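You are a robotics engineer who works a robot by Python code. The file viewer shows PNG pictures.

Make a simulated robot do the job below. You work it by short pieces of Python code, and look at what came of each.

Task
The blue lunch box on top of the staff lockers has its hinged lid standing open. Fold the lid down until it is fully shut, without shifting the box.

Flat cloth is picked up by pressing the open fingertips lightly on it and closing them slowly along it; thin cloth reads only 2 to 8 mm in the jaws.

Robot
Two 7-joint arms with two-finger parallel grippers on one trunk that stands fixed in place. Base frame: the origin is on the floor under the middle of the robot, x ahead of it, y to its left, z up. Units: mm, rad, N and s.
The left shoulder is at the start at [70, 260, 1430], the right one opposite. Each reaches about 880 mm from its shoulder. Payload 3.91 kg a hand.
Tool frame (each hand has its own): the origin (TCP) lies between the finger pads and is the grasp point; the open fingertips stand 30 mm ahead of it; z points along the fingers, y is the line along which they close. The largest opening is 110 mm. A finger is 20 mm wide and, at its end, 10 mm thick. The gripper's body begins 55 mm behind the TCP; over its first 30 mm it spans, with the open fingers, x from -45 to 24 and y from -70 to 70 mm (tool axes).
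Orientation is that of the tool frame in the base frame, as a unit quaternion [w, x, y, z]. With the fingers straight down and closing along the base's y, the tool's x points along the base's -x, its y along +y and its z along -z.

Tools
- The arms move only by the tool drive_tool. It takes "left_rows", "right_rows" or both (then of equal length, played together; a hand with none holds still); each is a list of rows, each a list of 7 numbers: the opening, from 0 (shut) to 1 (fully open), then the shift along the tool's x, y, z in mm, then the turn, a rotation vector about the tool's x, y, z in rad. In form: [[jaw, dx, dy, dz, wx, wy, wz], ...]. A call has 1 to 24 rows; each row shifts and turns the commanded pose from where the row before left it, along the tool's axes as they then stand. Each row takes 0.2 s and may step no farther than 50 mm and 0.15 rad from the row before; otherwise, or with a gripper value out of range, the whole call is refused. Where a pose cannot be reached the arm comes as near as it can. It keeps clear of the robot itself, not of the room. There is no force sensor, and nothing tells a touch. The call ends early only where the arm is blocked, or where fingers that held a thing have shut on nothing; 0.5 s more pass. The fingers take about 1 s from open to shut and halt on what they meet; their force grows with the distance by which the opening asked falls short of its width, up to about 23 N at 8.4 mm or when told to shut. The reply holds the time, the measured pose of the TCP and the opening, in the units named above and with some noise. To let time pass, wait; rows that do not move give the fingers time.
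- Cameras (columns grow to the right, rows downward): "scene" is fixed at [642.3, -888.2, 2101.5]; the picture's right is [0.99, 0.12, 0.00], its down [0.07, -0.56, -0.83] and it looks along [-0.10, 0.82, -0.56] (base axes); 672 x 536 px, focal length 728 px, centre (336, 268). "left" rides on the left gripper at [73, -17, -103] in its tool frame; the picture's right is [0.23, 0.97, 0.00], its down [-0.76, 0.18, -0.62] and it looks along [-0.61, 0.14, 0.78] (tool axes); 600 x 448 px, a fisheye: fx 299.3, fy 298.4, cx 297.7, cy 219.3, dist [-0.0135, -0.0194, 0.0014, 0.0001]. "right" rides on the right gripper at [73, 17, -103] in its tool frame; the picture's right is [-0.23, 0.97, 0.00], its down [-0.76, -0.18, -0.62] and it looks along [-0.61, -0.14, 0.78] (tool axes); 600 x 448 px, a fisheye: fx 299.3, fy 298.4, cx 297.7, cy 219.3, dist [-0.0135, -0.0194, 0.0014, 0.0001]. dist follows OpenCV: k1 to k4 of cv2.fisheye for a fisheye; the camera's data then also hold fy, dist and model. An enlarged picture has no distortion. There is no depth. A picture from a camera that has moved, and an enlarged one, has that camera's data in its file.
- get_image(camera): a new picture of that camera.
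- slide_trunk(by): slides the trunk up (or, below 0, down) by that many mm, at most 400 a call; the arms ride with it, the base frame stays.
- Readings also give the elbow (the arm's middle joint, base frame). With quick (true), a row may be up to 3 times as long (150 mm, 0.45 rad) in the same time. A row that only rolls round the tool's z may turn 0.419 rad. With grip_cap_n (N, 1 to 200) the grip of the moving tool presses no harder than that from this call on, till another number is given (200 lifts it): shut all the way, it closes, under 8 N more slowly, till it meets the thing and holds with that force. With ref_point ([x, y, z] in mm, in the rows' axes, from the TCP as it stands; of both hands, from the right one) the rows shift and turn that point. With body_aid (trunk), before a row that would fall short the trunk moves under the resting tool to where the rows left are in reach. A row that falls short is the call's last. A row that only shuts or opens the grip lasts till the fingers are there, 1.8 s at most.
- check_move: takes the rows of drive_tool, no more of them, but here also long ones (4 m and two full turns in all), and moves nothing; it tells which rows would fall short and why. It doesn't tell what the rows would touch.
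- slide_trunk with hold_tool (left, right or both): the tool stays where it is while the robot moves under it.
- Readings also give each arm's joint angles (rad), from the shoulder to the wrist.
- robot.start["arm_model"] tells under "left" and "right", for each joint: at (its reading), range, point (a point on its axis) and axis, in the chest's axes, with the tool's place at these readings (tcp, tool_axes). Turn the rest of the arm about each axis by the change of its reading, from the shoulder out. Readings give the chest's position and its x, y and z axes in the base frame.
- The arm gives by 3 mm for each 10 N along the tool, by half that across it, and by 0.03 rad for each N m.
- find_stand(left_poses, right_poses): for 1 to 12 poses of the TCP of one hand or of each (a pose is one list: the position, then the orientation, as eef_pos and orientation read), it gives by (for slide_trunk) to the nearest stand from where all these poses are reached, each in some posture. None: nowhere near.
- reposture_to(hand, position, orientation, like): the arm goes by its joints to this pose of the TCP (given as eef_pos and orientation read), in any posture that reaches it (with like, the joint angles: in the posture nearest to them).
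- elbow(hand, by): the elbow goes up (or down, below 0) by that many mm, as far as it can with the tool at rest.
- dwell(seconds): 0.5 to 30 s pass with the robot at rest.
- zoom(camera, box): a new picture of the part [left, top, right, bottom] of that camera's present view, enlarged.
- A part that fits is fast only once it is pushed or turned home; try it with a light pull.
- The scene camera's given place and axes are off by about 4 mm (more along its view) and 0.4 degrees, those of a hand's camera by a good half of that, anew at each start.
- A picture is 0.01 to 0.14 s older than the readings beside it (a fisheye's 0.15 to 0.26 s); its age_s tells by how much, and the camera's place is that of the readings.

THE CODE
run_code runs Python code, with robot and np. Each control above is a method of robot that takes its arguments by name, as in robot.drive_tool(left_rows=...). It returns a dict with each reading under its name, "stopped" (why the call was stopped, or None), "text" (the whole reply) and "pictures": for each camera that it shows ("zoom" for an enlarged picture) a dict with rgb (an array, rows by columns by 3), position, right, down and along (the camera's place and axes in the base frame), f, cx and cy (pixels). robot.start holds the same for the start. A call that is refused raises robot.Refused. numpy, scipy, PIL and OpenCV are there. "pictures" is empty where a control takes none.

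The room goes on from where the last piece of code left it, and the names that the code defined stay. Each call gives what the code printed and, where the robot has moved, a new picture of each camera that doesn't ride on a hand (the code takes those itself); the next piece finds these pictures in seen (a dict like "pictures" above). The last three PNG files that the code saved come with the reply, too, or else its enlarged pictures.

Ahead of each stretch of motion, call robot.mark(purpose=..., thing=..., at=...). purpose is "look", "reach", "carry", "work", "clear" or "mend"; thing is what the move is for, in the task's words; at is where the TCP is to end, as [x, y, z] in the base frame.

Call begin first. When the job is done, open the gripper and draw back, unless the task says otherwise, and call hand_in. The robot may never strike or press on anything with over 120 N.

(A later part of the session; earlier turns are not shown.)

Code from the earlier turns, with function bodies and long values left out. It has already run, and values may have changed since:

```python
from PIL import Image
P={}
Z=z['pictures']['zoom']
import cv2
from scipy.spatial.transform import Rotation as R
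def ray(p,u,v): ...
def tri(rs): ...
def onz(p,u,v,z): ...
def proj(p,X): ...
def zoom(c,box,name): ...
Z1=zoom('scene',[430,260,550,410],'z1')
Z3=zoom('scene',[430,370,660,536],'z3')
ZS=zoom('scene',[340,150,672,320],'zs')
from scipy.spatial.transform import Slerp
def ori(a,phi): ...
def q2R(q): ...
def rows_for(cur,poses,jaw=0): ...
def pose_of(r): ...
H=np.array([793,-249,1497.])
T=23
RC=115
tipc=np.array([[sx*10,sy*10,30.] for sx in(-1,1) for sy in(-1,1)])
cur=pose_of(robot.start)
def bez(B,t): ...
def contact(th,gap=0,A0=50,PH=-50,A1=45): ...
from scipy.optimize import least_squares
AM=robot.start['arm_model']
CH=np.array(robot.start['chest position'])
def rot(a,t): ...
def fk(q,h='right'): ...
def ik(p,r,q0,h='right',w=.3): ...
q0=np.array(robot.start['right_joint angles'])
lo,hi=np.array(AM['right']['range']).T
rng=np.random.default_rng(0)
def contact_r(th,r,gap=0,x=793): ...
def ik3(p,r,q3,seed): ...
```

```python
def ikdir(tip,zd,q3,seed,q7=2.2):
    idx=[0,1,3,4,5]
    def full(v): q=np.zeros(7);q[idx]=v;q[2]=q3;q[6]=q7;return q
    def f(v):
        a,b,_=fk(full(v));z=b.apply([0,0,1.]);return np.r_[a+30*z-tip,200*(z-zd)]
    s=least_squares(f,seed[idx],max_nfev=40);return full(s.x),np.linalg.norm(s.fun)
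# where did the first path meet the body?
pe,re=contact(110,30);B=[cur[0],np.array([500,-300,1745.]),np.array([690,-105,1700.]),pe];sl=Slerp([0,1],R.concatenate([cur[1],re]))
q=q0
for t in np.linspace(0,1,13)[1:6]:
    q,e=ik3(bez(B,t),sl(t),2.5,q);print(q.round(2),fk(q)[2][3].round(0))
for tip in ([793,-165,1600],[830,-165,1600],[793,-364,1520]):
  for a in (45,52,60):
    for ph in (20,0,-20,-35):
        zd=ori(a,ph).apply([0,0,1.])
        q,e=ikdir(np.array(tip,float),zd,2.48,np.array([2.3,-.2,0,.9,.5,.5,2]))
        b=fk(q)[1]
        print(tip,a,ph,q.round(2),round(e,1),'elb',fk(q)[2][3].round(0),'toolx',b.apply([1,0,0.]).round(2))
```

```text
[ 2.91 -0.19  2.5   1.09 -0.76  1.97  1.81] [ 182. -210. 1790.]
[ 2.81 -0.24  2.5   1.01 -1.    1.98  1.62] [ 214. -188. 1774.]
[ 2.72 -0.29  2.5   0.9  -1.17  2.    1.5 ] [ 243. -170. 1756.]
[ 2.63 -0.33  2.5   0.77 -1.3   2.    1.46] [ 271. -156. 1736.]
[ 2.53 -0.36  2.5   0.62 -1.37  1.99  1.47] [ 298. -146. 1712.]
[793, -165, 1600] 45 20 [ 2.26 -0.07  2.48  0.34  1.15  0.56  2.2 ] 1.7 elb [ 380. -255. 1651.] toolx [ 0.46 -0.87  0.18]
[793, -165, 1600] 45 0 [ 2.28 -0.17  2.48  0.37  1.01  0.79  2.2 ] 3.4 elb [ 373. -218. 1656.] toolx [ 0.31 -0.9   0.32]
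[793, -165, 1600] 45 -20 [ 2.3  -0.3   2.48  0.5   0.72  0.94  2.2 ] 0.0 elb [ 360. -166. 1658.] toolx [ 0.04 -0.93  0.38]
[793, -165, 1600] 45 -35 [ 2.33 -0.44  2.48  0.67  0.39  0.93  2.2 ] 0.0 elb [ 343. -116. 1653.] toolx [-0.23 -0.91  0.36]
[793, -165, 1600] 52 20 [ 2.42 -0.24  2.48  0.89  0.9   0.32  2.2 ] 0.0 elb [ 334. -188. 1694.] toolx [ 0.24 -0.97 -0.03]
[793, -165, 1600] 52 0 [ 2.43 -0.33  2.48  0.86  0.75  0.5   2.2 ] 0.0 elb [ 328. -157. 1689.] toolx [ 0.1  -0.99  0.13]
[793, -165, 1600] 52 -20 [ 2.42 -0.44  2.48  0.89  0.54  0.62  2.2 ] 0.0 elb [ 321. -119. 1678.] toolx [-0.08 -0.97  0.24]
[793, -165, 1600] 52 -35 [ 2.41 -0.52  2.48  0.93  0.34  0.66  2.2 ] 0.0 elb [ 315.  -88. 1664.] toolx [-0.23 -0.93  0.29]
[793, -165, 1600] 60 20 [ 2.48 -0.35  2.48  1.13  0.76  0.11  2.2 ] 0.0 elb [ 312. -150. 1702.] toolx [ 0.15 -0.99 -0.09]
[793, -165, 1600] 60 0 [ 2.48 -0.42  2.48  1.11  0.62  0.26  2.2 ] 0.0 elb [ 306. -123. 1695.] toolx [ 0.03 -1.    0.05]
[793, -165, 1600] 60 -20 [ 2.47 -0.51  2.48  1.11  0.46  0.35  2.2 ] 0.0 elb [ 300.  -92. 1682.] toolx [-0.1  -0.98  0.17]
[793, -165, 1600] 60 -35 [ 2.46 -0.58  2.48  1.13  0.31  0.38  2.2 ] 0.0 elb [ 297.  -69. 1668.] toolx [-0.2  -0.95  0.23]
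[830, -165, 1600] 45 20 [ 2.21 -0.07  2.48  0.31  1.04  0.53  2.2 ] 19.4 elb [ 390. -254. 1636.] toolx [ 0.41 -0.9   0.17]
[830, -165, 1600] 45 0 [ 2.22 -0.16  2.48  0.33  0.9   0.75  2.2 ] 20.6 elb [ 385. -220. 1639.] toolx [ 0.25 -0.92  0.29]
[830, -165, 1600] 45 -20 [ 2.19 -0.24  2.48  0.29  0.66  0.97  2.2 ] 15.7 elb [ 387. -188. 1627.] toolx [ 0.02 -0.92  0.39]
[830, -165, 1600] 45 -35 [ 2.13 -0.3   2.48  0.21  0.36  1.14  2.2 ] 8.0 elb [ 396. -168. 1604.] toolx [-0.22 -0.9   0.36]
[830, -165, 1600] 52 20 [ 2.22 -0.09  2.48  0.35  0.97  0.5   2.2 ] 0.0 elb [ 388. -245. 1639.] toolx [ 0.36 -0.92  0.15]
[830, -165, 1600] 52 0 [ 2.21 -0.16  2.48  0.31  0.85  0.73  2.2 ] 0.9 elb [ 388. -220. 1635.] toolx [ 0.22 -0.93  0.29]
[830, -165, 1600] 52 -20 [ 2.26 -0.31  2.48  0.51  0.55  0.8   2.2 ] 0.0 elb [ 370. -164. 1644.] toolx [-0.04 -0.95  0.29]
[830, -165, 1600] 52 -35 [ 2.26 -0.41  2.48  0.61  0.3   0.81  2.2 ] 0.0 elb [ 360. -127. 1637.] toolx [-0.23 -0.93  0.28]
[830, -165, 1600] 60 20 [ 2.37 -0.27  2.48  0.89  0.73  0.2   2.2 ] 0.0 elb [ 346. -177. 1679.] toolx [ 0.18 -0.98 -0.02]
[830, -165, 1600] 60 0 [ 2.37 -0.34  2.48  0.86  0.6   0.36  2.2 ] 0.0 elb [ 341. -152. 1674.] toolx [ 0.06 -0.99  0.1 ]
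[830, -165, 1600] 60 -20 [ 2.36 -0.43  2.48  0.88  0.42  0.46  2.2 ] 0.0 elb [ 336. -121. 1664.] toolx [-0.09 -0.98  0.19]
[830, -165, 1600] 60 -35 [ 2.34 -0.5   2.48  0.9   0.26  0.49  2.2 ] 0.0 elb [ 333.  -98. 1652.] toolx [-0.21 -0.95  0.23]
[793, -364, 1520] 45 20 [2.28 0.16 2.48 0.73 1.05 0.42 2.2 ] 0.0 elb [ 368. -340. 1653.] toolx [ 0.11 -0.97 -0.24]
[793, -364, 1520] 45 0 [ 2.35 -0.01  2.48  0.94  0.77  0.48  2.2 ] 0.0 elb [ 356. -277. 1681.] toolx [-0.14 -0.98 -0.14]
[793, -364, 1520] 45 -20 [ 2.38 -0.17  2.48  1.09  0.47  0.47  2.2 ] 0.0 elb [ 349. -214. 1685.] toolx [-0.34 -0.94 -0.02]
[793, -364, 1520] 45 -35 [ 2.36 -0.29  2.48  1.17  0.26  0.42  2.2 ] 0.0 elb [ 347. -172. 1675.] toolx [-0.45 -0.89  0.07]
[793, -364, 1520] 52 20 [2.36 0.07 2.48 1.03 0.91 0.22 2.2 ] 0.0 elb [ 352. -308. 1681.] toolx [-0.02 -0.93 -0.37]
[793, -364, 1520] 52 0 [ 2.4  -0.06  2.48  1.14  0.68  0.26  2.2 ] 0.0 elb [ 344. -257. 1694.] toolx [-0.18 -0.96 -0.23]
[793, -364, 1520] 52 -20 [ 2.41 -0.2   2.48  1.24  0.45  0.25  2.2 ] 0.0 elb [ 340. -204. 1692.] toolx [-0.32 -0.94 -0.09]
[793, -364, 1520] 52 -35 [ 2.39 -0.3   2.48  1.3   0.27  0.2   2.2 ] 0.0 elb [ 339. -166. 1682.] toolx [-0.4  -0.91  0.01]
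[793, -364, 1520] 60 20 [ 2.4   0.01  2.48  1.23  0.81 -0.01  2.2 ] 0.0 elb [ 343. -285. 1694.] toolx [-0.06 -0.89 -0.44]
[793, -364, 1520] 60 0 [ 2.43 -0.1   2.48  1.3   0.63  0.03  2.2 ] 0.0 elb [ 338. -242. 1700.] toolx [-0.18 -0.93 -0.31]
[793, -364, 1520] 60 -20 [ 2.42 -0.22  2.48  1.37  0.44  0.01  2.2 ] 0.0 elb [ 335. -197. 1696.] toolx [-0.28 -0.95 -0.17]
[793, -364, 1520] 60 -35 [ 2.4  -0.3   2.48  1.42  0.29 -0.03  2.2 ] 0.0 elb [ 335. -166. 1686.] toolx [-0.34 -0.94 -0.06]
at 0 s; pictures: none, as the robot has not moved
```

```python
XC=775
seed=np.array([2.3,-.2,0,.7,.6,.7,2])
qa,e=ikdir(np.array([XC,-160,1598.]),ori(43,-12).apply([0,0,1.]),2.48,seed,2.75);RA=fk(qa)[1];print(qa.round(2),e,RA.as_matrix().T.round(2))
qb,e=ikdir(np.array([XC,-364,1525.]),ori(38,-5).apply([0,0,1.]),2.48,seed,2.75);RB=fk(qb)[1];print(qb.round(2),e,RB.as_matrix().T.round(2))
print('turn',(cur[1].inv()*RA).magnitude(),(RA.inv()*RB).magnitude())
def boxpts(x,y,z,n=9):
    g=np.stack(np.meshgrid(*[np.linspace(*v,n) for v in (x,y,z)]),-1).reshape(-1,3);return g
parts={'tip':boxpts((-10,10),(-10,10),(8,30)),'fing':boxpts((-12,12),(-17,17),(-55,8)),'rail':boxpts((-45,24),(-70,70),(-85,-55),15),'body':boxpts((-55,40),(-105,105),(-140,-85),15),'cam':boxpts((30,100),(-15,50),(-135,-80))}
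def dlid(Pw,th):
    t=np.radians(th);u=np.array([0,-np.cos(t),np.sin(t)]);n=np.array([0,np.sin(t),np.cos(t)])
    L=np.stack([Pw[:,0]-793,(Pw-H)@u-70,(Pw-H)@n-T/2],1);d=np.abs(L)-[106,70,T/2]
    return (np.linalg.norm(np.maximum(d,0),axis=1)+np.minimum(d.max(1),0)).min()
def clear(p,r,th): return {k:round(float(dlid(p+r.apply(v),th))) for k,v in parts.items()}
slAB=Slerp([0,1],R.concatenate([RA,RB]))
def cpose(th,gap=0): return contact_r(th,slAB(np.clip((70-th)/70,0,1)),gap,XC)
pe,re=cpose(110,25)
B=[cur[0],np.array([560,-400,1700.]),np.array([690,-130,1660.]),pe]
sl=Slerp([0,1],R.concatenate([cur[1],re]))
app=[(bez(B,t),sl(t)) for t in np.linspace(0,1,15)[1:]]
q=q0
for p,r in app:
    q,e=ik3(p,r,2.5,q);print(p.round(0),q.round(2),round(e,1),clear(p,r,110))
ths=np.linspace(110,0,10)
arc=[cpose(th) for th in ths]
for th,(p,r) in zip(ths,arc):
    q,e=ik3(p,r,2.5,q);print(round(th),p.round(0),q.round(2),round(e,1),clear(p,r,th))
print(robot.check_move(right_rows=rows_for(cur,app+arc))['text'])
```

```text
[ 2.33 -0.27  2.48  0.5   0.91  0.9   2.75] 1.7839028182856487e-13 [[-0.21 -0.98  0.01]
 [-0.7   0.15 -0.7 ]
 [ 0.68 -0.15 -0.72]]
[ 2.35 -0.01  2.48  0.85  0.8   0.68  2.75] 2.866058532117894e-13 [[-0.53 -0.78 -0.35]
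 [-0.59  0.63 -0.51]
 [ 0.62 -0.07 -0.79]]
turn 1.5332322881878404 0.5347636447596549
[ 404. -401. 1741.] [ 2.89 -0.13  2.5   1.08 -0.68  1.95  1.81] 0.0 {'tip': 343, 'fing': 344, 'rail': 322, 'body': 322, 'cam': 401}
[ 443. -389. 1730.] [ 2.78 -0.15  2.5   0.99 -0.89  1.96  1.57] 0.0 {'tip': 303, 'fing': 304, 'rail': 286, 'body': 289, 'cam': 364}
[ 480. -371. 1720.] [ 2.69 -0.17  2.5   0.89 -1.05  1.98  1.38] 0.0 {'tip': 261, 'fing': 263, 'rail': 249, 'body': 257, 'cam': 327}
[ 515. -349. 1710.] [ 2.6  -0.19  2.5   0.78 -1.16  2.    1.24] 0.0 {'tip': 219, 'fing': 221, 'rail': 214, 'body': 227, 'cam': 291}
[ 548. -324. 1700.] [ 2.52 -0.21  2.5   0.67 -1.24  2.02  1.15] 0.0 {'tip': 176, 'fing': 179, 'rail': 182, 'body': 199, 'cam': 255}
[ 579. -296. 1690.] [ 2.44 -0.23  2.5   0.54 -1.29  2.04  1.1 ] 0.0 {'tip': 133, 'fing': 138, 'rail': 152, 'body': 172, 'cam': 220}
[ 608. -268. 1680.] [ 2.35 -0.24  2.5   0.39 -1.3   2.05  1.1 ] 0.0 {'tip': 92, 'fing': 98, 'rail': 124, 'body': 149, 'cam': 187}
[ 635. -240. 1670.] [ 2.26 -0.24  2.5   0.2  -1.26  2.05  1.14] 0.0 {'tip': 52, 'fing': 61, 'rail': 104, 'body': 133, 'cam': 156}
[ 660. -214. 1660.] [ 2.14 -0.2   2.5  -0.1  -1.08  2.06  1.33] 0.0 {'tip': 14, 'fing': 30, 'rail': 91, 'body': 121, 'cam': 127}
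[ 683. -190. 1649.] [ 2.05 -0.2   2.5  -0.26 -1.05  2.02  1.35] 10.4 {'tip': -5, 'fing': 14, 'rail': 77, 'body': 107, 'cam': 104}
[ 704. -171. 1639.] [ 1.99 -0.22  2.5  -0.35 -1.07  1.96  1.3 ] 21.2 {'tip': -7, 'fing': 4, 'rail': 62, 'body': 91, 'cam': 86}
[ 723. -156. 1628.] [ 1.93 -0.23  2.5  -0.43 -1.05  1.89  1.28] 31.3 {'tip': 7, 'fing': 10, 'rail': 46, 'body': 73, 'cam': 67}
[ 740. -148. 1617.] [ 1.87 -0.23  2.5  -0.51 -1.01  1.82  1.28] 40.1 {'tip': 18, 'fing': 14, 'rail': 33, 'body': 55, 'cam': 47}
[ 755. -148. 1606.] [ 1.81 -0.22  2.5  -0.59 -0.94  1.76  1.28] 47.8 {'tip': 23, 'fing': 18, 'rail': 21, 'body': 34, 'cam': 26}
110 [ 755. -171. 1614.] [ 1.82 -0.19  2.5  -0.59 -0.99  1.78  1.2 ] 49.3 {'tip': -2, 'fing': -5, 'rail': 5, 'body': 34, 'cam': 29}
98 [ 755. -194. 1628.] [ 1.85 -0.16  2.5  -0.57 -1.03  1.79  1.13] 52.6 {'tip': 0, 'fing': -1, 'rail': 8, 'body': 38, 'cam': 33}
86 [ 755. -220. 1636.] [ 1.87 -0.12  2.5  -0.57 -1.07  1.81  1.05] 55.0 {'tip': 0, 'fing': 2, 'rail': 12, 'body': 40, 'cam': 35}
73 [ 755. -246. 1638.] [ 1.87 -0.09  2.5  -0.56 -1.13  1.83  0.96] 56.5 {'tip': 0, 'fing': 5, 'rail': 17, 'body': 42, 'cam': 38}
61 [ 755. -271. 1635.] [ 1.88 -0.05  2.5  -0.55 -1.21  1.86  0.91] 58.6 {'tip': 0, 'fing': 8, 'rail': 25, 'body': 47, 'cam': 42}
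49 [ 755. -296. 1627.] [ 1.89 -0.01  2.5  -0.52 -1.32  1.91  0.85] 60.1 {'tip': 0, 'fing': 10, 'rail': 32, 'body': 52, 'cam': 46}
37 [ 756. -318. 1614.] [ 1.89  0.02  2.5  -0.48 -1.46  1.96  0.76] 60.3 {'tip': 0, 'fing': 12, 'rail': 38, 'body': 58, 'cam': 51}
24 [ 756. -337. 1597.] [ 1.89  0.06  2.5  -0.42 -1.64  2.03  0.63] 59.2 {'tip': 0, 'fing': 13, 'rail': 40, 'body': 64, 'cam': 55}
12 [ 756. -352. 1576.] [ 1.9   0.08  2.5  -0.29 -1.87  2.13  0.44] 56.6 {'tip': 0, 'fing': 13, 'rail': 39, 'body': 67, 'cam': 60}
0 [ 757. -362. 1552.] [ 1.9   0.09  2.5  -0.18 -2.02  2.21  0.34] 52.6 {'tip': 0, 'fing': 13, 'rail': 36, 'body': 62, 'cam': 63}
right hand would fall short: row 9, 10, 11, 12, 13, 14, 17, 18, 19, 20, 21, 22, 23, 24 (row 9: joint 3, 4, 6 at its end (1 is at the shoulder); short by 3.0 mm and 0.0 rad; another posture of the arm reaches the last pose; with body_aid the robot looks for a place from which the rows are in reach)
at 0 s; pictures: scene
```

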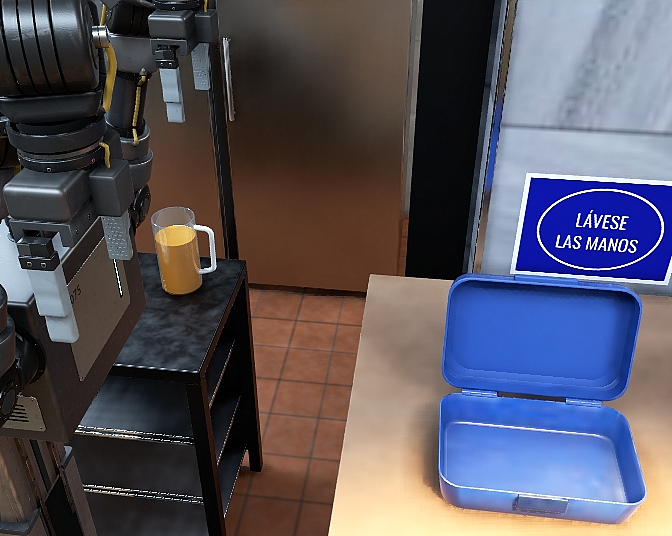

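```python
from scipy.interpolate import CubicSpline
def ikf(p,r,seed,q3=2.45): return ik3(p,r,q3,seed)
qa,e=ikdir(np.array([XC,-160,1598.]),ori(46,-10).apply([0,0,1.]),2.45,seed,2.8);RA=fk(qa)[1];print(qa.round(2),e)
qb,e=ikdir(np.array([XC,-364,1525.]),ori(38,-5).apply([0,0,1.]),2.45,seed,2.55);RB=fk(qb)[1];print(qb.round(2),e)
slAB=Slerp([0,1],R.concatenate([RA,RB]))
pe,re=cpose(110,22)
qe,e=ikf(pe,re,qa);print('pre',pe,qe.round(2),e)
qm,e=ikdir(np.array([725,-175,1668.]),ori(47,0).apply([0,0,1.]),2.45,seed,2.65);print('mid',qm.round(2),e)
cs=CubicSpline([0,.78,1],np.array([q0,qm,qe]),bc_type='natural')
app=[]
for t in np.linspace(0,1,17)[1:]:
    q=cs(t);p,r,_=fk(q);app.append((p,r));print(p.round(0),q.round(2),r.apply([0,0,1.]).round(2),clear(p,r,110))
ths=np.linspace(110,0,8)
arc=[cpose(th) for th in ths]
for th,(p,r) in zip(ths,arc):
    q,e=ikf(p,r,q);print(round(th),p.round(0),q.round(2),round(e,1),clear(p,r,th))
print(robot.check_move(right_rows=rows_for(cur,app+arc))['text'])
```

```text
[ 2.4  -0.34  2.45  0.74  0.82  0.72  2.8 ] 1.1286466215736708e-11
[ 2.35 -0.01  2.45  0.84  0.84  0.67  2.55] 3.6763226253634406e-13
pre [ 753.41980599 -150.88281938 1605.50898904] [ 2.41 -0.38  2.45  0.81  0.79  0.67  2.77] 5.519414782870212e-13
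mid [ 2.54 -0.26  2.45  0.74  1.04  0.7   2.65] 4.083218563763056e-13
[ 391. -428. 1759.] [ 2.92 -0.14  2.43  1.08 -0.35  1.87  2.  ] [ 0.01 -0.19 -0.98] {'tip': 376, 'fing': 375, 'rail': 343, 'body': 337, 'cam': 424}
[ 427. -441. 1769.] [ 2.89 -0.14  2.43  1.03 -0.15  1.73  2.07] [ 0.07 -0.35 -0.93] {'tip': 363, 'fing': 360, 'rail': 325, 'body': 318, 'cam': 406}
[ 470. -442. 1780.] [ 2.86 -0.14  2.43  0.98  0.05  1.59  2.13] [ 0.18 -0.47 -0.87] {'tip': 341, 'fing': 338, 'rail': 303, 'body': 297, 'cam': 384}
[ 514. -431. 1788.] [ 2.83 -0.14  2.44  0.93  0.24  1.45  2.2 ] [ 0.31 -0.52 -0.8 ] {'tip': 311, 'fing': 309, 'rail': 278, 'body': 275, 'cam': 359}
[ 555. -408. 1792.] [ 2.8  -0.14  2.44  0.89  0.41  1.33  2.26] [ 0.44 -0.52 -0.74] {'tip': 276, 'fing': 275, 'rail': 250, 'body': 251, 'cam': 330}
[ 591. -377. 1791.] [ 2.76 -0.15  2.44  0.85  0.57  1.21  2.32] [ 0.55 -0.47 -0.69] {'tip': 236, 'fing': 237, 'rail': 221, 'body': 229, 'cam': 299}
[ 621. -341. 1784.] [ 2.73 -0.16  2.44  0.81  0.72  1.09  2.38] [ 0.64 -0.38 -0.66] {'tip': 196, 'fing': 199, 'rail': 194, 'body': 208, 'cam': 267}
[ 643. -303. 1773.] [ 2.7  -0.17  2.44  0.78  0.84  0.99  2.43] [ 0.7  -0.29 -0.65] {'tip': 155, 'fing': 161, 'rail': 170, 'body': 191, 'cam': 235}
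[ 660. -267. 1757.] [ 2.67 -0.18  2.45  0.76  0.93  0.9   2.49] [ 0.74 -0.19 -0.65] {'tip': 119, 'fing': 126, 'rail': 150, 'body': 177, 'cam': 204}
[ 673. -234. 1740.] [ 2.63 -0.2   2.45  0.74  1.    0.82  2.54] [ 0.75 -0.11 -0.66] {'tip': 87, 'fing': 97, 'rail': 135, 'body': 165, 'cam': 174}
[ 685. -206. 1720.] [ 2.6  -0.22  2.45  0.73  1.04  0.76  2.59] [ 0.74 -0.04 -0.67] {'tip': 64, 'fing': 74, 'rail': 117, 'body': 148, 'cam': 147}
[ 697. -183. 1699.] [ 2.56 -0.25  2.45  0.73  1.05  0.72  2.63] [ 0.73 -0.01 -0.68] {'tip': 43, 'fing': 52, 'rail': 96, 'body': 126, 'cam': 121}
[ 710. -168. 1677.] [ 2.52 -0.27  2.45  0.74  1.02  0.69  2.67] [ 0.73 -0.   -0.69] {'tip': 27, 'fing': 36, 'rail': 73, 'body': 101, 'cam': 96}
[ 725. -158. 1654.] [ 2.49 -0.31  2.45  0.76  0.96  0.67  2.71] [ 0.73 -0.02 -0.69] {'tip': 13, 'fing': 19, 'rail': 51, 'body': 77, 'cam': 71}
[ 740. -153. 1630.] [ 2.45 -0.34  2.45  0.78  0.88  0.67  2.74] [ 0.72 -0.07 -0.69] {'tip': 13, 'fing': 14, 'rail': 29, 'body': 53, 'cam': 46}
[ 753. -151. 1606.] [ 2.41 -0.38  2.45  0.81  0.79  0.67  2.77] [ 0.72 -0.12 -0.68] {'tip': 19, 'fing': 13, 'rail': 19, 'body': 31, 'cam': 23}
110 [ 753. -172. 1613.] [ 2.42 -0.35  2.45  0.81  0.79  0.68  2.74] 0.0 {'tip': -3, 'fing': -6, 'rail': 5, 'body': 31, 'cam': 26}
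94 [ 753. -201. 1630.] [ 2.42 -0.28  2.45  0.76  0.82  0.71  2.72] 0.0 {'tip': 0, 'fing': -1, 'rail': 11, 'body': 35, 'cam': 30}
79 [ 753. -235. 1637.] [ 2.43 -0.22  2.45  0.75  0.82  0.72  2.66] 0.0 {'tip': 0, 'fing': 3, 'rail': 17, 'body': 39, 'cam': 33}
63 [ 754. -269. 1635.] [ 2.42 -0.16  2.45  0.75  0.82  0.72  2.62] 0.0 {'tip': 0, 'fing': 7, 'rail': 23, 'body': 43, 'cam': 38}
47 [ 754. -300. 1625.] [ 2.4  -0.09  2.45  0.71  0.86  0.75  2.63] 0.0 {'tip': 0, 'fing': 9, 'rail': 31, 'body': 50, 'cam': 44}
31 [ 755. -327. 1607.] [ 2.38 -0.05  2.45  0.71  0.87  0.74  2.62] 0.0 {'tip': 0, 'fing': 11, 'rail': 36, 'body': 57, 'cam': 51}
16 [ 756. -349. 1582.] [ 2.36 -0.02  2.45  0.76  0.86  0.72  2.59] 0.0 {'tip': 0, 'fing': 12, 'rail': 37, 'body': 64, 'cam': 57}
0 [ 757. -362. 1552.] [ 2.34 -0.01  2.45  0.82  0.85  0.68  2.56] 0.0 {'tip': 0, 'fing': 13, 'rail': 36, 'body': 60, 'cam': 64}
right hand would fall short: row 14, 15, 16, 17 (row 14: the arm would meet the robot's body; short by 18.0 mm and 0.035 rad; another posture of the arm reaches the last pose; with body_aid the robot looks for a place from which the rows are in reach)
at 0 s; pictures: scene
```

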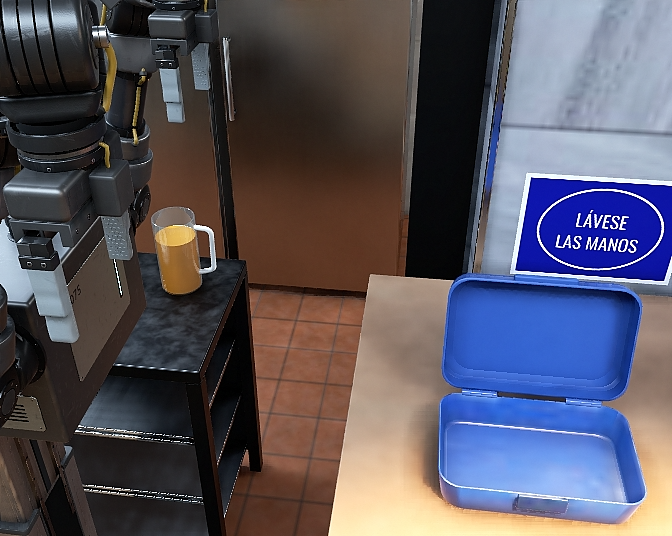

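```python
for xc in (760,775,793):
  for a in (40,43,46,49):
    for ph in (0,8,16):
        q,e=ikdir(np.array([xc,-153,1598.]),ori(a,ph).apply([0,0,1.]),2.5,seed,2.8)
        q_,e_=ikdir(np.array([xc-25,-160,1645.]),ori(a+3,ph).apply([0,0,1.]),2.5,seed,2.8)
        if e<.5 and q[1]>-.29: print(xc,a,ph,q.round(2),'| above',q_.round(2),round(e_,1))
```

```text
760 43 0 [ 2.42 -0.28  2.5   0.7   0.96  0.72  2.8 ] | above [ 2.53 -0.29  2.5   0.78  0.96  0.7   2.8 ] 0.0
760 43 8 [ 2.42 -0.24  2.5   0.71  1.02  0.63  2.8 ] | above [ 2.53 -0.25  2.5   0.79  1.02  0.62  2.8 ] 0.0
760 43 16 [ 2.42 -0.2   2.5   0.74  1.07  0.53  2.8 ] | above [ 2.53 -0.22  2.5   0.81  1.07  0.54  2.8 ] 0.0
760 46 16 [ 2.47 -0.26  2.5   0.9   0.98  0.44  2.8 ] | above [ 2.57 -0.27  2.5   0.96  0.99  0.45  2.8 ] 0.0
775 43 16 [ 2.32 -0.13  2.5   0.47  1.14  0.61  2.8 ] | above [ 2.46 -0.17  2.5   0.64  1.1   0.58  2.8 ] 0.0
775 46 8 [ 2.41 -0.25  2.5   0.74  0.94  0.58  2.8 ] | above [ 2.52 -0.27  2.5   0.82  0.95  0.57  2.8 ] 0.0
775 46 16 [ 2.41 -0.22  2.5   0.76  0.99  0.49  2.8 ] | above [ 2.52 -0.23  2.5   0.84  1.    0.49  2.8 ] 0.0
775 49 16 [ 2.46 -0.27  2.5   0.91  0.92  0.4   2.8 ] | above [ 2.56 -0.28  2.5   0.97  0.92  0.4   2.8 ] 0.0
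793 46 0 [ 2.27 -0.18  2.5   0.36  0.99  0.8   2.8 ] | above [ 2.43 -0.24  2.5   0.62  0.92  0.72  2.8 ] 0.0
793 46 8 [ 2.27 -0.14  2.5   0.36  1.05  0.71  2.8 ] | above [ 2.43 -0.21  2.5   0.62  0.98  0.64  2.8 ] 0.0
793 46 16 [ 2.3  -0.14  2.5   0.48  1.05  0.58  2.8 ] | above [ 2.44 -0.18  2.5   0.65  1.02  0.55  2.8 ] 0.0
793 49 8 [ 2.39 -0.26  2.5   0.72  0.88  0.54  2.8 ] | above [ 2.49 -0.27  2.5   0.81  0.88  0.53  2.8 ] 0.0
793 49 16 [ 2.39 -0.23  2.5   0.75  0.93  0.46  2.8 ] | above [ 2.49 -0.24  2.5   0.83  0.93  0.45  2.8 ] 0.0
at 0 s; pictures: none, as the robot has not moved
```

```python
XC=778;RC=118
qa,e=ikdir(np.array([XC,-152,1598.]),ori(44.5,6).apply([0,0,1.]),2.5,seed,2.8);RA=fk(qa)[1];print(qa.round(2),e)
qb,e=ikdir(np.array([XC,-364,1525.]),ori(39,0).apply([0,0,1.]),2.5,seed,2.55);RB=fk(qb)[1];print(qb.round(2),e)
slAB=Slerp([0,1],R.concatenate([RA,RB]))
def tipof(q): p,r,_=fk(q);return p+r.apply([0,0,30.])
B=[tipof(q0),np.array([590,-390,1730.]),np.array([735,-120,1720.]),tipof(qa)]
corners=np.array([[688,-388,1497],[898,-388,1497],[688,-249,1497],[898,-249,1497],[688,-200,1628],[898,-200,1628.]])
def camat(p,r):
    c=dict(P['right']);c.update(position=p+r.apply([73,17,-103.]),right=r.apply([-.23,.97,0]),down=r.apply([-.76,-.18,-.62]),along=r.apply([-.61,-.14,.78]));return c
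app=[];q=q0.copy();N=20
for t in np.linspace(0,1,N+1)[1:]:
    s=1-(1-t)**1.5
    qq=q0+(qa-q0)*s
    def f(v): qq[[0,1,3]]=v;return tipof(qq)-bez(B,t)
    sol=least_squares(f,q[[0,1,3]]);f(sol.x);q=qq.copy()
    p,r,_=fk(q);app.append((p,r));print(len(app),p.round(0),q.round(2),round(sol.cost,1),min(clear(p,r,110).values()),proj(camat(p,r),corners).round().astype(int).tolist())
rw=np.array(rows_for(cur,app));print(np.linalg.norm(rw[:,1:4],axis=1).round(),np.linalg.norm(rw[:,4:],axis=1).round(3))
arc=[cpose(th) for th in (90,60,30,0)]
print(robot.check_move(right_rows=rows_for(cur,app+arc))['text'])
```

```text
[ 2.35 -0.21  2.5   0.57  1.01  0.68  2.8 ] 4.859444530063523e-13
[2.34 0.04 2.5  0.81 0.85 0.67 2.55] 5.076170838370215e-13
1 [ 397. -397. 1753.] [ 2.89 -0.2   2.43  1.1  -0.44  1.91  2.  ] 0.0 313 [[359, 260], [360, 325], [439, 260], [421, 326], [480, 323], [446, 378]]
2 [ 429. -384. 1752.] [ 2.84 -0.26  2.44  1.08 -0.32  1.82  2.06] 0.0 276 [[363, 252], [355, 323], [446, 266], [417, 335], [477, 340], [432, 394]]
3 [ 459. -370. 1751.] [ 2.81 -0.31  2.44  1.07 -0.21  1.72  2.12] 0.0 247 [[364, 239], [347, 315], [448, 268], [409, 338], [467, 350], [413, 402]]
4 [ 487. -354. 1749.] [ 2.78 -0.35  2.45  1.06 -0.11  1.63  2.18] 0.0 223 [[364, 221], [338, 300], [447, 263], [398, 333], [454, 351], [391, 400]]
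5 [ 514. -337. 1747.] [ 2.76 -0.39  2.45  1.06 -0.01  1.55  2.24] 0.0 201 [[364, 199], [330, 279], [444, 253], [387, 321], [440, 344], [371, 389]]
6 [ 538. -318. 1744.] [ 2.75 -0.42  2.46  1.06  0.09  1.46  2.29] 0.0 181 [[364, 172], [323, 254], [441, 236], [376, 304], [427, 330], [352, 372]]
7 [ 562. -300. 1741.] [ 2.74 -0.44  2.46  1.05  0.19  1.38  2.35] 0.0 164 [[364, 141], [316, 225], [439, 215], [367, 281], [416, 310], [336, 349]]
8 [ 584. -281. 1737.] [ 2.73 -0.45  2.46  1.03  0.28  1.3   2.4 ] 0.0 149 [[365, 109], [311, 194], [438, 191], [359, 255], [407, 285], [321, 323]]
9 [ 604. -262. 1733.] [ 2.71 -0.46  2.47  1.02  0.37  1.22  2.45] 0.0 123 [[365, 74], [305, 161], [437, 163], [351, 227], [400, 257], [309, 295]]
10 [ 624. -244. 1728.] [ 2.7  -0.45  2.47  0.99  0.46  1.15  2.49] 0.0 98 [[365, 39], [299, 128], [437, 134], [344, 197], [394, 227], [297, 265]]
11 [ 642. -226. 1722.] [ 2.68 -0.44  2.48  0.96  0.54  1.08  2.54] 0.0 77 [[365, 4], [292, 94], [437, 103], [336, 167], [390, 196], [286, 236]]
12 [ 660. -210. 1716.] [ 2.65 -0.43  2.48  0.92  0.61  1.02  2.58] 0.0 61 [[364, -31], [284, 61], [438, 72], [328, 137], [387, 165], [274, 208]]
13 [ 676. -195. 1708.] [ 2.63 -0.4   2.48  0.88  0.68  0.96  2.62] 0.0 53 [[362, -65], [274, 30], [439, 42], [320, 109], [385, 135], [261, 181]]
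14 [ 691. -181. 1700.] [ 2.59 -0.38  2.49  0.83  0.75  0.9   2.66] 0.0 44 [[359, -96], [262, 0], [440, 14], [310, 81], [384, 107], [246, 158]]
15 [ 705. -170. 1690.] [ 2.56 -0.35  2.49  0.78  0.81  0.85  2.69] 0.0 38 [[356, -124], [249, -27], [443, -12], [299, 57], [384, 83], [231, 138]]
16 [ 718. -161. 1679.] [ 2.52 -0.32  2.49  0.73  0.87  0.8   2.72] 0.0 30 [[352, -148], [235, -50], [446, -35], [287, 36], [386, 64], [213, 123]]
17 [ 730. -154. 1666.] [ 2.47 -0.29  2.5   0.68  0.92  0.76  2.75] 0.0 23 [[348, -169], [219, -68], [449, -54], [273, 19], [390, 53], [195, 114]]
18 [ 740. -151. 1652.] [ 2.43 -0.26  2.5   0.63  0.96  0.72  2.77] 0.0 21 [[344, -184], [201, -82], [454, -68], [259, 8], [397, 55], [176, 113]]
19 [ 749. -151. 1636.] [ 2.39 -0.23  2.5   0.59  0.99  0.7   2.79] 0.0 18 [[337, -196], [182, -89], [459, -77], [244, 3], [407, 80], [157, 120]]
20 [ 757. -154. 1619.] [ 2.35 -0.21  2.5   0.57  1.01  0.68  2.8 ] 0.0 9 [[329, -204], [163, -87], [465, -78], [229, 8], [417, 141], [141, 139]]
[36. 35. 33. 32. 32. 31. 30. 29. 28. 27. 26. 25. 23. 22. 21. 19. 18. 18.
 18. 19.] [0.207 0.183 0.162 0.145 0.131 0.12  0.112 0.106 0.103 0.1   0.097 0.095
 0.092 0.089 0.084 0.078 0.07  0.06  0.048 0.033]
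right hand would fall short: row 3, 5, 6, 7, 8, 9, 10, 11, 12, 13, 14, 15, 16, 17, 18, 19, 20, 21, 22 (row 3: the arm would meet the robot's body; short by 15.0 mm and 0.07 rad; another posture of the arm reaches the last pose; with body_aid the robot looks for a place from which the rows are in reach)
at 0 s; pictures: scene
```

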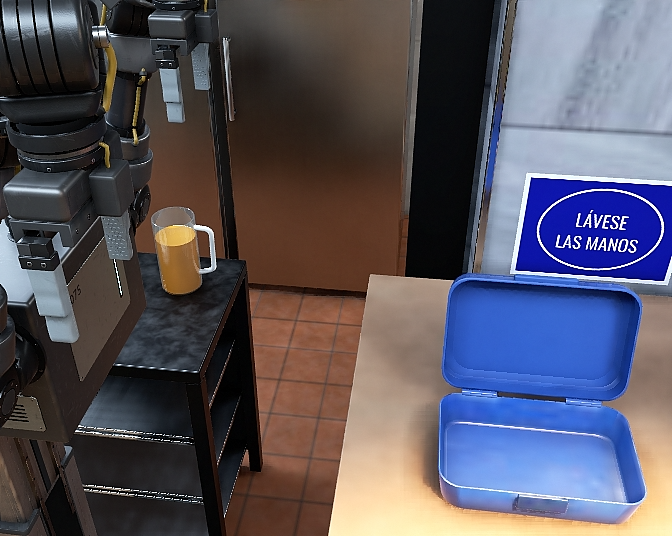

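```python
dense=[];q=q0.copy()
for t in np.linspace(0,1,81):
    s=1-(1-t)**1.9
    qq=q0+(qa-q0)*s
    qq[1]=q0[1]+(qa[1]-q0[1])*(1-(1-t)**4)-0.012*np.sin(np.pi*t**3)
    qq[4]+=0.12*np.sin(np.pi*t**2)
    def f(v): qq[[0,3]]=v;return (tipof(qq)-bez(B,t))[[0,2]]
    sol=least_squares(f,q[[0,3]]);f(sol.x);q=qq.copy();dense.append(q)
dense=np.array(dense);FK=[fk(q)[:2] for q in dense]
cost=np.r_[0,np.cumsum([max(np.linalg.norm(b[0]-a[0])/(38 if i<60 else 24),(a[1].inv()*b[1]).magnitude()/.135) for i,(a,b) in enumerate(zip(FK,FK[1:]))])]
N=int(np.ceil(cost[-1]));app=[]
for c in np.linspace(0,cost[-1],N+1)[1:]:
    q=np.array([np.interp(c,cost,dense[:,j]) for j in range(7)]);p,r,_=fk(q);app.append((p,r))
    print(len(app),p.round(0),q.round(2),min(clear(p,r,110).values()),proj(camat(p,r),corners).round().astype(int).tolist())
rw=np.array(rows_for(cur,app));print(np.linalg.norm(rw[:,1:4],axis=1).round(),np.linalg.norm(rw[:,4:],axis=1).round(3))
arc=[cpose(th) for th in np.linspace(85,0,24-N)]
print(robot.check_move(right_rows=rows_for(cur,app+arc))['text'])
```

```text
1 [ 385. -416. 1753.] [ 2.92 -0.15  2.43  1.1  -0.45  1.93  1.99] 333 [[364, 258], [365, 321], [441, 253], [425, 317], [486, 311], [454, 366]]
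2 [ 410. -424. 1753.] [ 2.88 -0.15  2.43  1.07 -0.34  1.84  2.05] 310 [[376, 252], [369, 319], [456, 256], [430, 323], [495, 323], [453, 377]]
3 [ 437. -429. 1753.] [ 2.86 -0.16  2.44  1.05 -0.22  1.73  2.12] 288 [[386, 243], [369, 313], [467, 259], [431, 326], [499, 333], [447, 385]]
4 [ 466. -431. 1751.] [ 2.84 -0.17  2.45  1.05 -0.09  1.63  2.19] 267 [[394, 230], [367, 302], [475, 258], [428, 324], [499, 340], [436, 388]]
5 [ 495. -428. 1750.] [ 2.82 -0.18  2.45  1.05  0.05  1.51  2.26] 247 [[398, 211], [361, 285], [478, 253], [421, 315], [494, 341], [421, 382]]
6 [ 525. -418. 1747.] [ 2.81 -0.19  2.46  1.06  0.2   1.4   2.33] 229 [[398, 186], [351, 260], [477, 240], [410, 298], [484, 335], [403, 368]]
7 [ 553. -401. 1744.] [ 2.8  -0.2   2.47  1.06  0.34  1.29  2.41] 211 [[394, 154], [339, 228], [472, 220], [397, 274], [472, 321], [384, 347]]
8 [ 581. -377. 1740.] [ 2.79 -0.2   2.47  1.05  0.47  1.19  2.47] 190 [[387, 116], [325, 192], [465, 194], [381, 245], [458, 300], [363, 320]]
9 [ 606. -349. 1735.] [ 2.76 -0.21  2.48  1.03  0.6   1.09  2.53] 167 [[379, 74], [308, 153], [457, 164], [364, 213], [444, 275], [341, 290]]
10 [ 628. -319. 1729.] [ 2.73 -0.21  2.48  0.99  0.71  1.02  2.58] 142 [[371, 32], [291, 114], [450, 132], [347, 180], [431, 248], [318, 259]]
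11 [ 649. -288. 1722.] [ 2.7  -0.21  2.48  0.94  0.8   0.95  2.63] 107 [[363, -11], [274, 75], [444, 99], [330, 147], [418, 219], [295, 229]]
12 [ 668. -257. 1714.] [ 2.65 -0.22  2.49  0.87  0.88  0.89  2.67] 76 [[359, -54], [258, 36], [440, 64], [314, 113], [408, 189], [271, 198]]
13 [ 686. -225. 1704.] [ 2.6  -0.22  2.49  0.8   0.95  0.83  2.7 ] 51 [[357, -95], [244, -3], [440, 29], [298, 79], [400, 155], [247, 166]]
14 [ 703. -193. 1693.] [ 2.54 -0.22  2.49  0.71  1.01  0.78  2.73] 35 [[361, -133], [232, -42], [444, -8], [284, 44], [396, 116], [222, 134]]
15 [ 714. -172. 1683.] [ 2.5  -0.22  2.5   0.64  1.03  0.75  2.75] 31 [[365, -156], [224, -68], [449, -32], [275, 20], [397, 86], [204, 111]]
16 [ 725. -153. 1672.] [ 2.45 -0.22  2.5   0.58  1.05  0.73  2.77] 29 [[369, -175], [217, -90], [457, -55], [267, -1], [400, 55], [186, 93]]
17 [ 737. -139. 1657.] [ 2.41 -0.22  2.5   0.53  1.06  0.7   2.79] 35 [[369, -190], [206, -107], [464, -76], [256, -18], [406, 30], [165, 82]]
18 [ 749. -140. 1637.] [ 2.37 -0.21  2.5   0.53  1.04  0.69  2.8 ] 28 [[353, -201], [184, -106], [466, -85], [240, -15], [413, 50], [146, 100]]
19 [ 757. -154. 1619.] [ 2.35 -0.21  2.5   0.57  1.01  0.68  2.8 ] 9 [[329, -204], [163, -87], [465, -78], [229, 8], [417, 141], [141, 139]]
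[25. 26. 27. 29. 30. 31. 33. 36. 38. 38. 38. 38. 38. 38. 26. 24. 24. 23.
 24.] [0.133 0.135 0.135 0.135 0.134 0.135 0.135 0.135 0.129 0.119 0.112 0.106
 0.101 0.095 0.06  0.05  0.036 0.033 0.061]
right hand would fall short: row 21, 22 (row 21: joint 3 at its end (1 is at the shoulder); short by 10.0 mm and 0.0 rad; another posture of the arm reaches the last pose; with body_aid the robot looks for a place from which the rows are in reach)
at 0 s; pictures: scene
```

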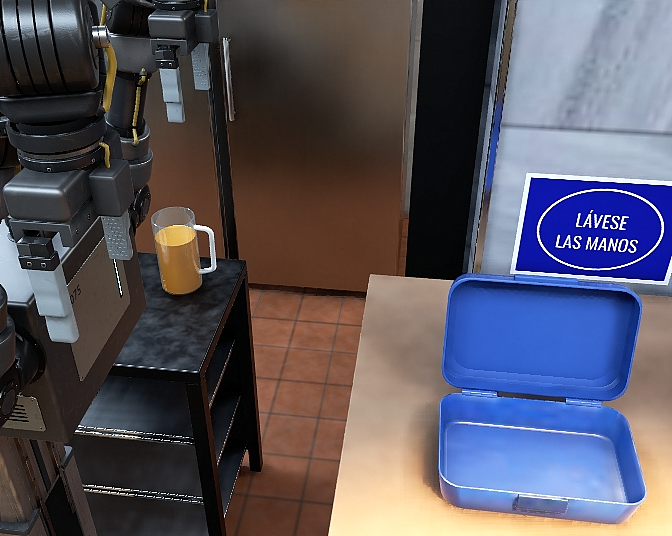

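```python
qm,e=ikdir(np.array([XC,-270,1618.]),ori(47.5,0).apply([0,0,1.]),2.5,seed,2.7);RM=fk(qm)[1];print(qm.round(2),e)
sl3=Slerp([0,60,110],R.concatenate([RB,RM,RA]))
def cpose(th,gap=0): return contact_r(th,sl3(np.clip(th,0,110)),gap,XC)
arc=[cpose(th) for th in np.linspace(85,0,24-N)]
txt=robot.check_move(right_rows=rows_for(cur,app+arc))['text'];print(txt)
if 'fall short' not in txt:
    robot.mark(purpose='reach',thing='lid of the blue lunch box',at=[float(v) for v in app[-1][0].round()])
    res=robot.drive_tool(right_rows=rows_for(cur,app[:12]))
    print(res['text'],app[11][0],(pose_of(res)[1].inv()*app[11][1]).magnitude())
    PR=robot.get_image(camera='right')['pictures']['right'];Image.fromarray(PR['rgb']).resize((1200,896),Image.LANCZOS).save('r.png')
```

```text
[ 2.44 -0.11  2.5   0.77  0.85  0.65  2.7 ] 5.856297541326708e-13
every row is in reach
time: 3.0
left_eef_pos: [315.3, 28.6, 1752.0]
left_orientation: [0.0, 0.0, 1.0, 0.0]
left_grip_width: 109.9
left_joint angles: [2.916, 0.052, -2.157, 1.101, 0.527, 2.011, -1.688]
left_elbow: [172.1, 254.1, 1794.4]
right_eef_pos: [668.5, -257.3, 1712.9]
right_orientation: [0.263, -0.493, 0.782, -0.277]
right_grip_width: 0.0
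right_joint angles: [2.66, -0.213, 2.51, 0.888, 0.84, 0.892, 2.634]
right_elbow: [264.8, -200.1, 1750.0]
right joints allow a turn about the tool's z of: [0.349, -6.283]
trunk travel left (down, up): [-940.0, 0.0]
chest position: [1.0, -1.2, 1430.4]
chest axes: [[1.0, 0.0, -0.0001], [0.0, 1.0, 0.0001], [0.0001, -0.0001, 1.0]] [ 668.20665224 -256.679896   1713.80603504] 0.0039230095519185715
at 3 s; pictures: scene, r.png
```

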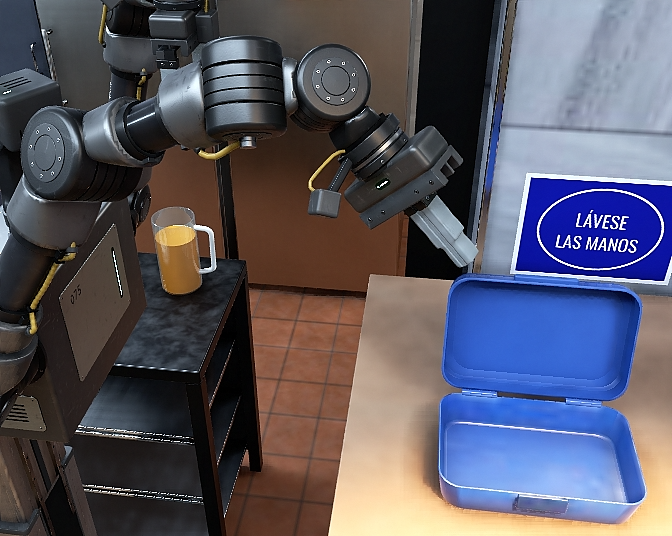

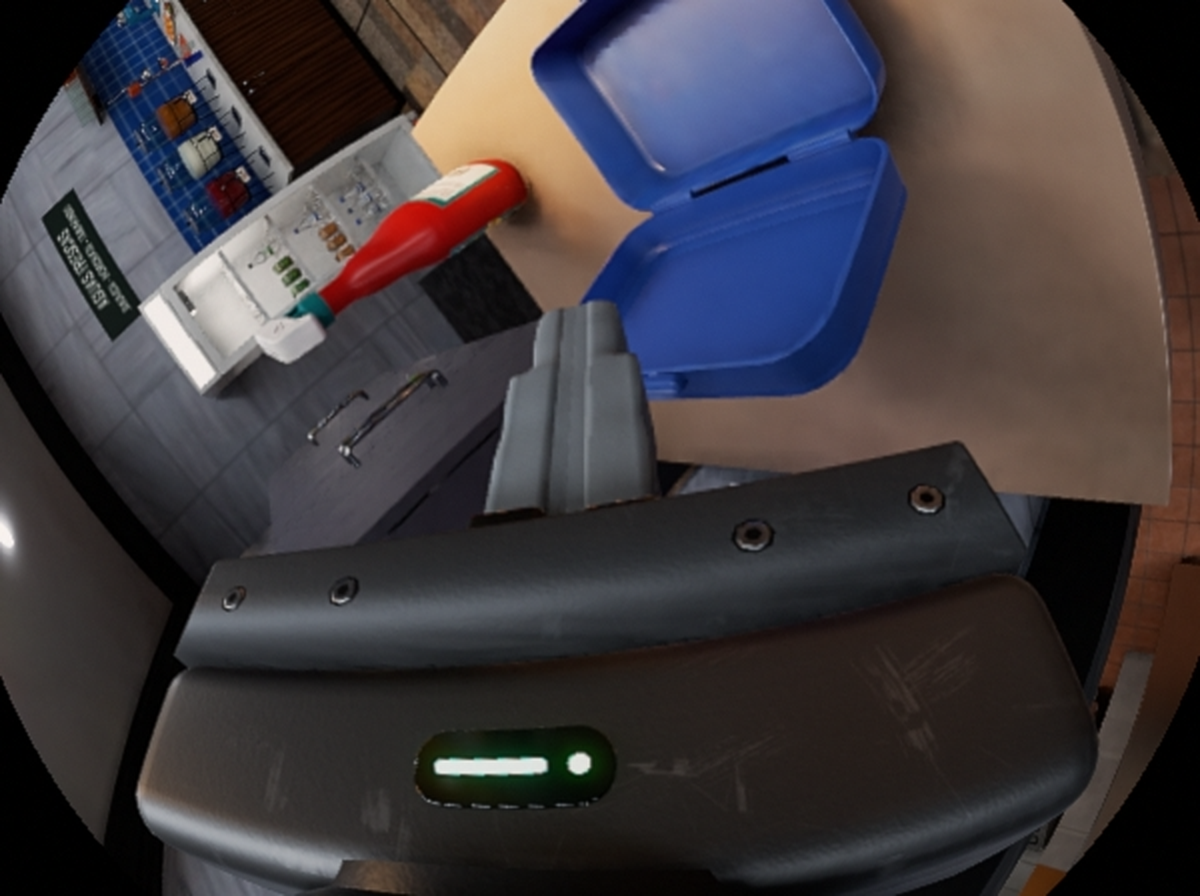

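```python
cmd=app[11]
def r2(u,v): return ray(PR,(u+.5)/2-.5,(v+.5)/2-.5)
print('hingeL out',tri([r2(851,135),ray(Z3,95,115)]))
print('hingeL in',tri([r2(789,158),ray(Z3,196,123)]))
print('hingeR in',tri([r2(692,195),ray(Z3,397,143)]))
print('tab left',tri([r2(683,383),ray(Z1,421,64)]))
print('corner',tri([r2(1168,504),ray(ZS,61,348)]))
o,d=r2(510,190);print('bottle',o+d*(1455-o[2])/d[2])
def outline(th,off,x0=687,x1=898,u0=3,u1=140,rr=22):
    t=np.radians(th);u=np.array([0,-np.cos(t),np.sin(t)]);n=np.array([0,np.sin(t),np.cos(t)]);pts=[]
    for k,(cx,cu) in enumerate([(x1-rr,u1-rr),(x0+rr,u1-rr),(x0+rr,u0+rr),(x1-rr,u0+rr)]):
        for a in np.linspace(k*np.pi/2,(k+1)*np.pi/2,6): pts.append([cx+rr*np.cos(a),cu+rr*np.sin(a)])
    pts.append(pts[0]);pts=np.concatenate([np.linspace(a,b,8) for a,b in zip(pts,pts[1:])])
    return np.array([np.array([x,H[1],H[2]])+u*v+n*off for x,v in pts])
def overlay(p,lines,name,s=2):
    im=cv2.resize(p['rgb'],None,fx=s,fy=s,interpolation=cv2.INTER_CUBIC)
    for L,c in lines: cv2.polylines(im,[((proj(p,L)+.5)*s-.5).round().astype(np.int32)],False,c,1,cv2.LINE_AA)
    Image.fromarray(im).save(name)
lines=[(outline(0,0),(255,255,0)),(outline(110,0),(255,0,0)),(outline(110,20),(0,255,0))]
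overlay(PR,lines,'o1.png');overlay(Z,lines,'o2.png')
ZT=zoom('scene',[400,190,520,290],'zt')
p,r=pose_of(res);print(proj(ZT,p+r.apply(tipc)))
```

```text
hingeL out (array([ 711.44763549, -250.35955455, 1494.97265879]), [4.5, 4.5])
hingeL in (array([ 752.44505686, -250.2681522 , 1495.4040403 ]), [3.7, 3.7])
hingeR in (array([ 831.99838239, -251.48843121, 1495.19828523]), [2.9, 2.9])
tab left (array([ 758.91904335, -203.35090443, 1630.71708093]), [2.5, 2.5])
corner (array([ 577.98188771,   51.81777869, 1443.88001224]), [5.0, 5.0])
bottle [1071.34038249 -328.41109412 1455.        ]
[[370.33249221 323.99345945]
 [296.69625034 359.75850596]
 [330.61840627 386.99504113]
 [256.51986866 422.10128957]]
at 3 s; pictures: o1.png, o2.png, zt.png
```

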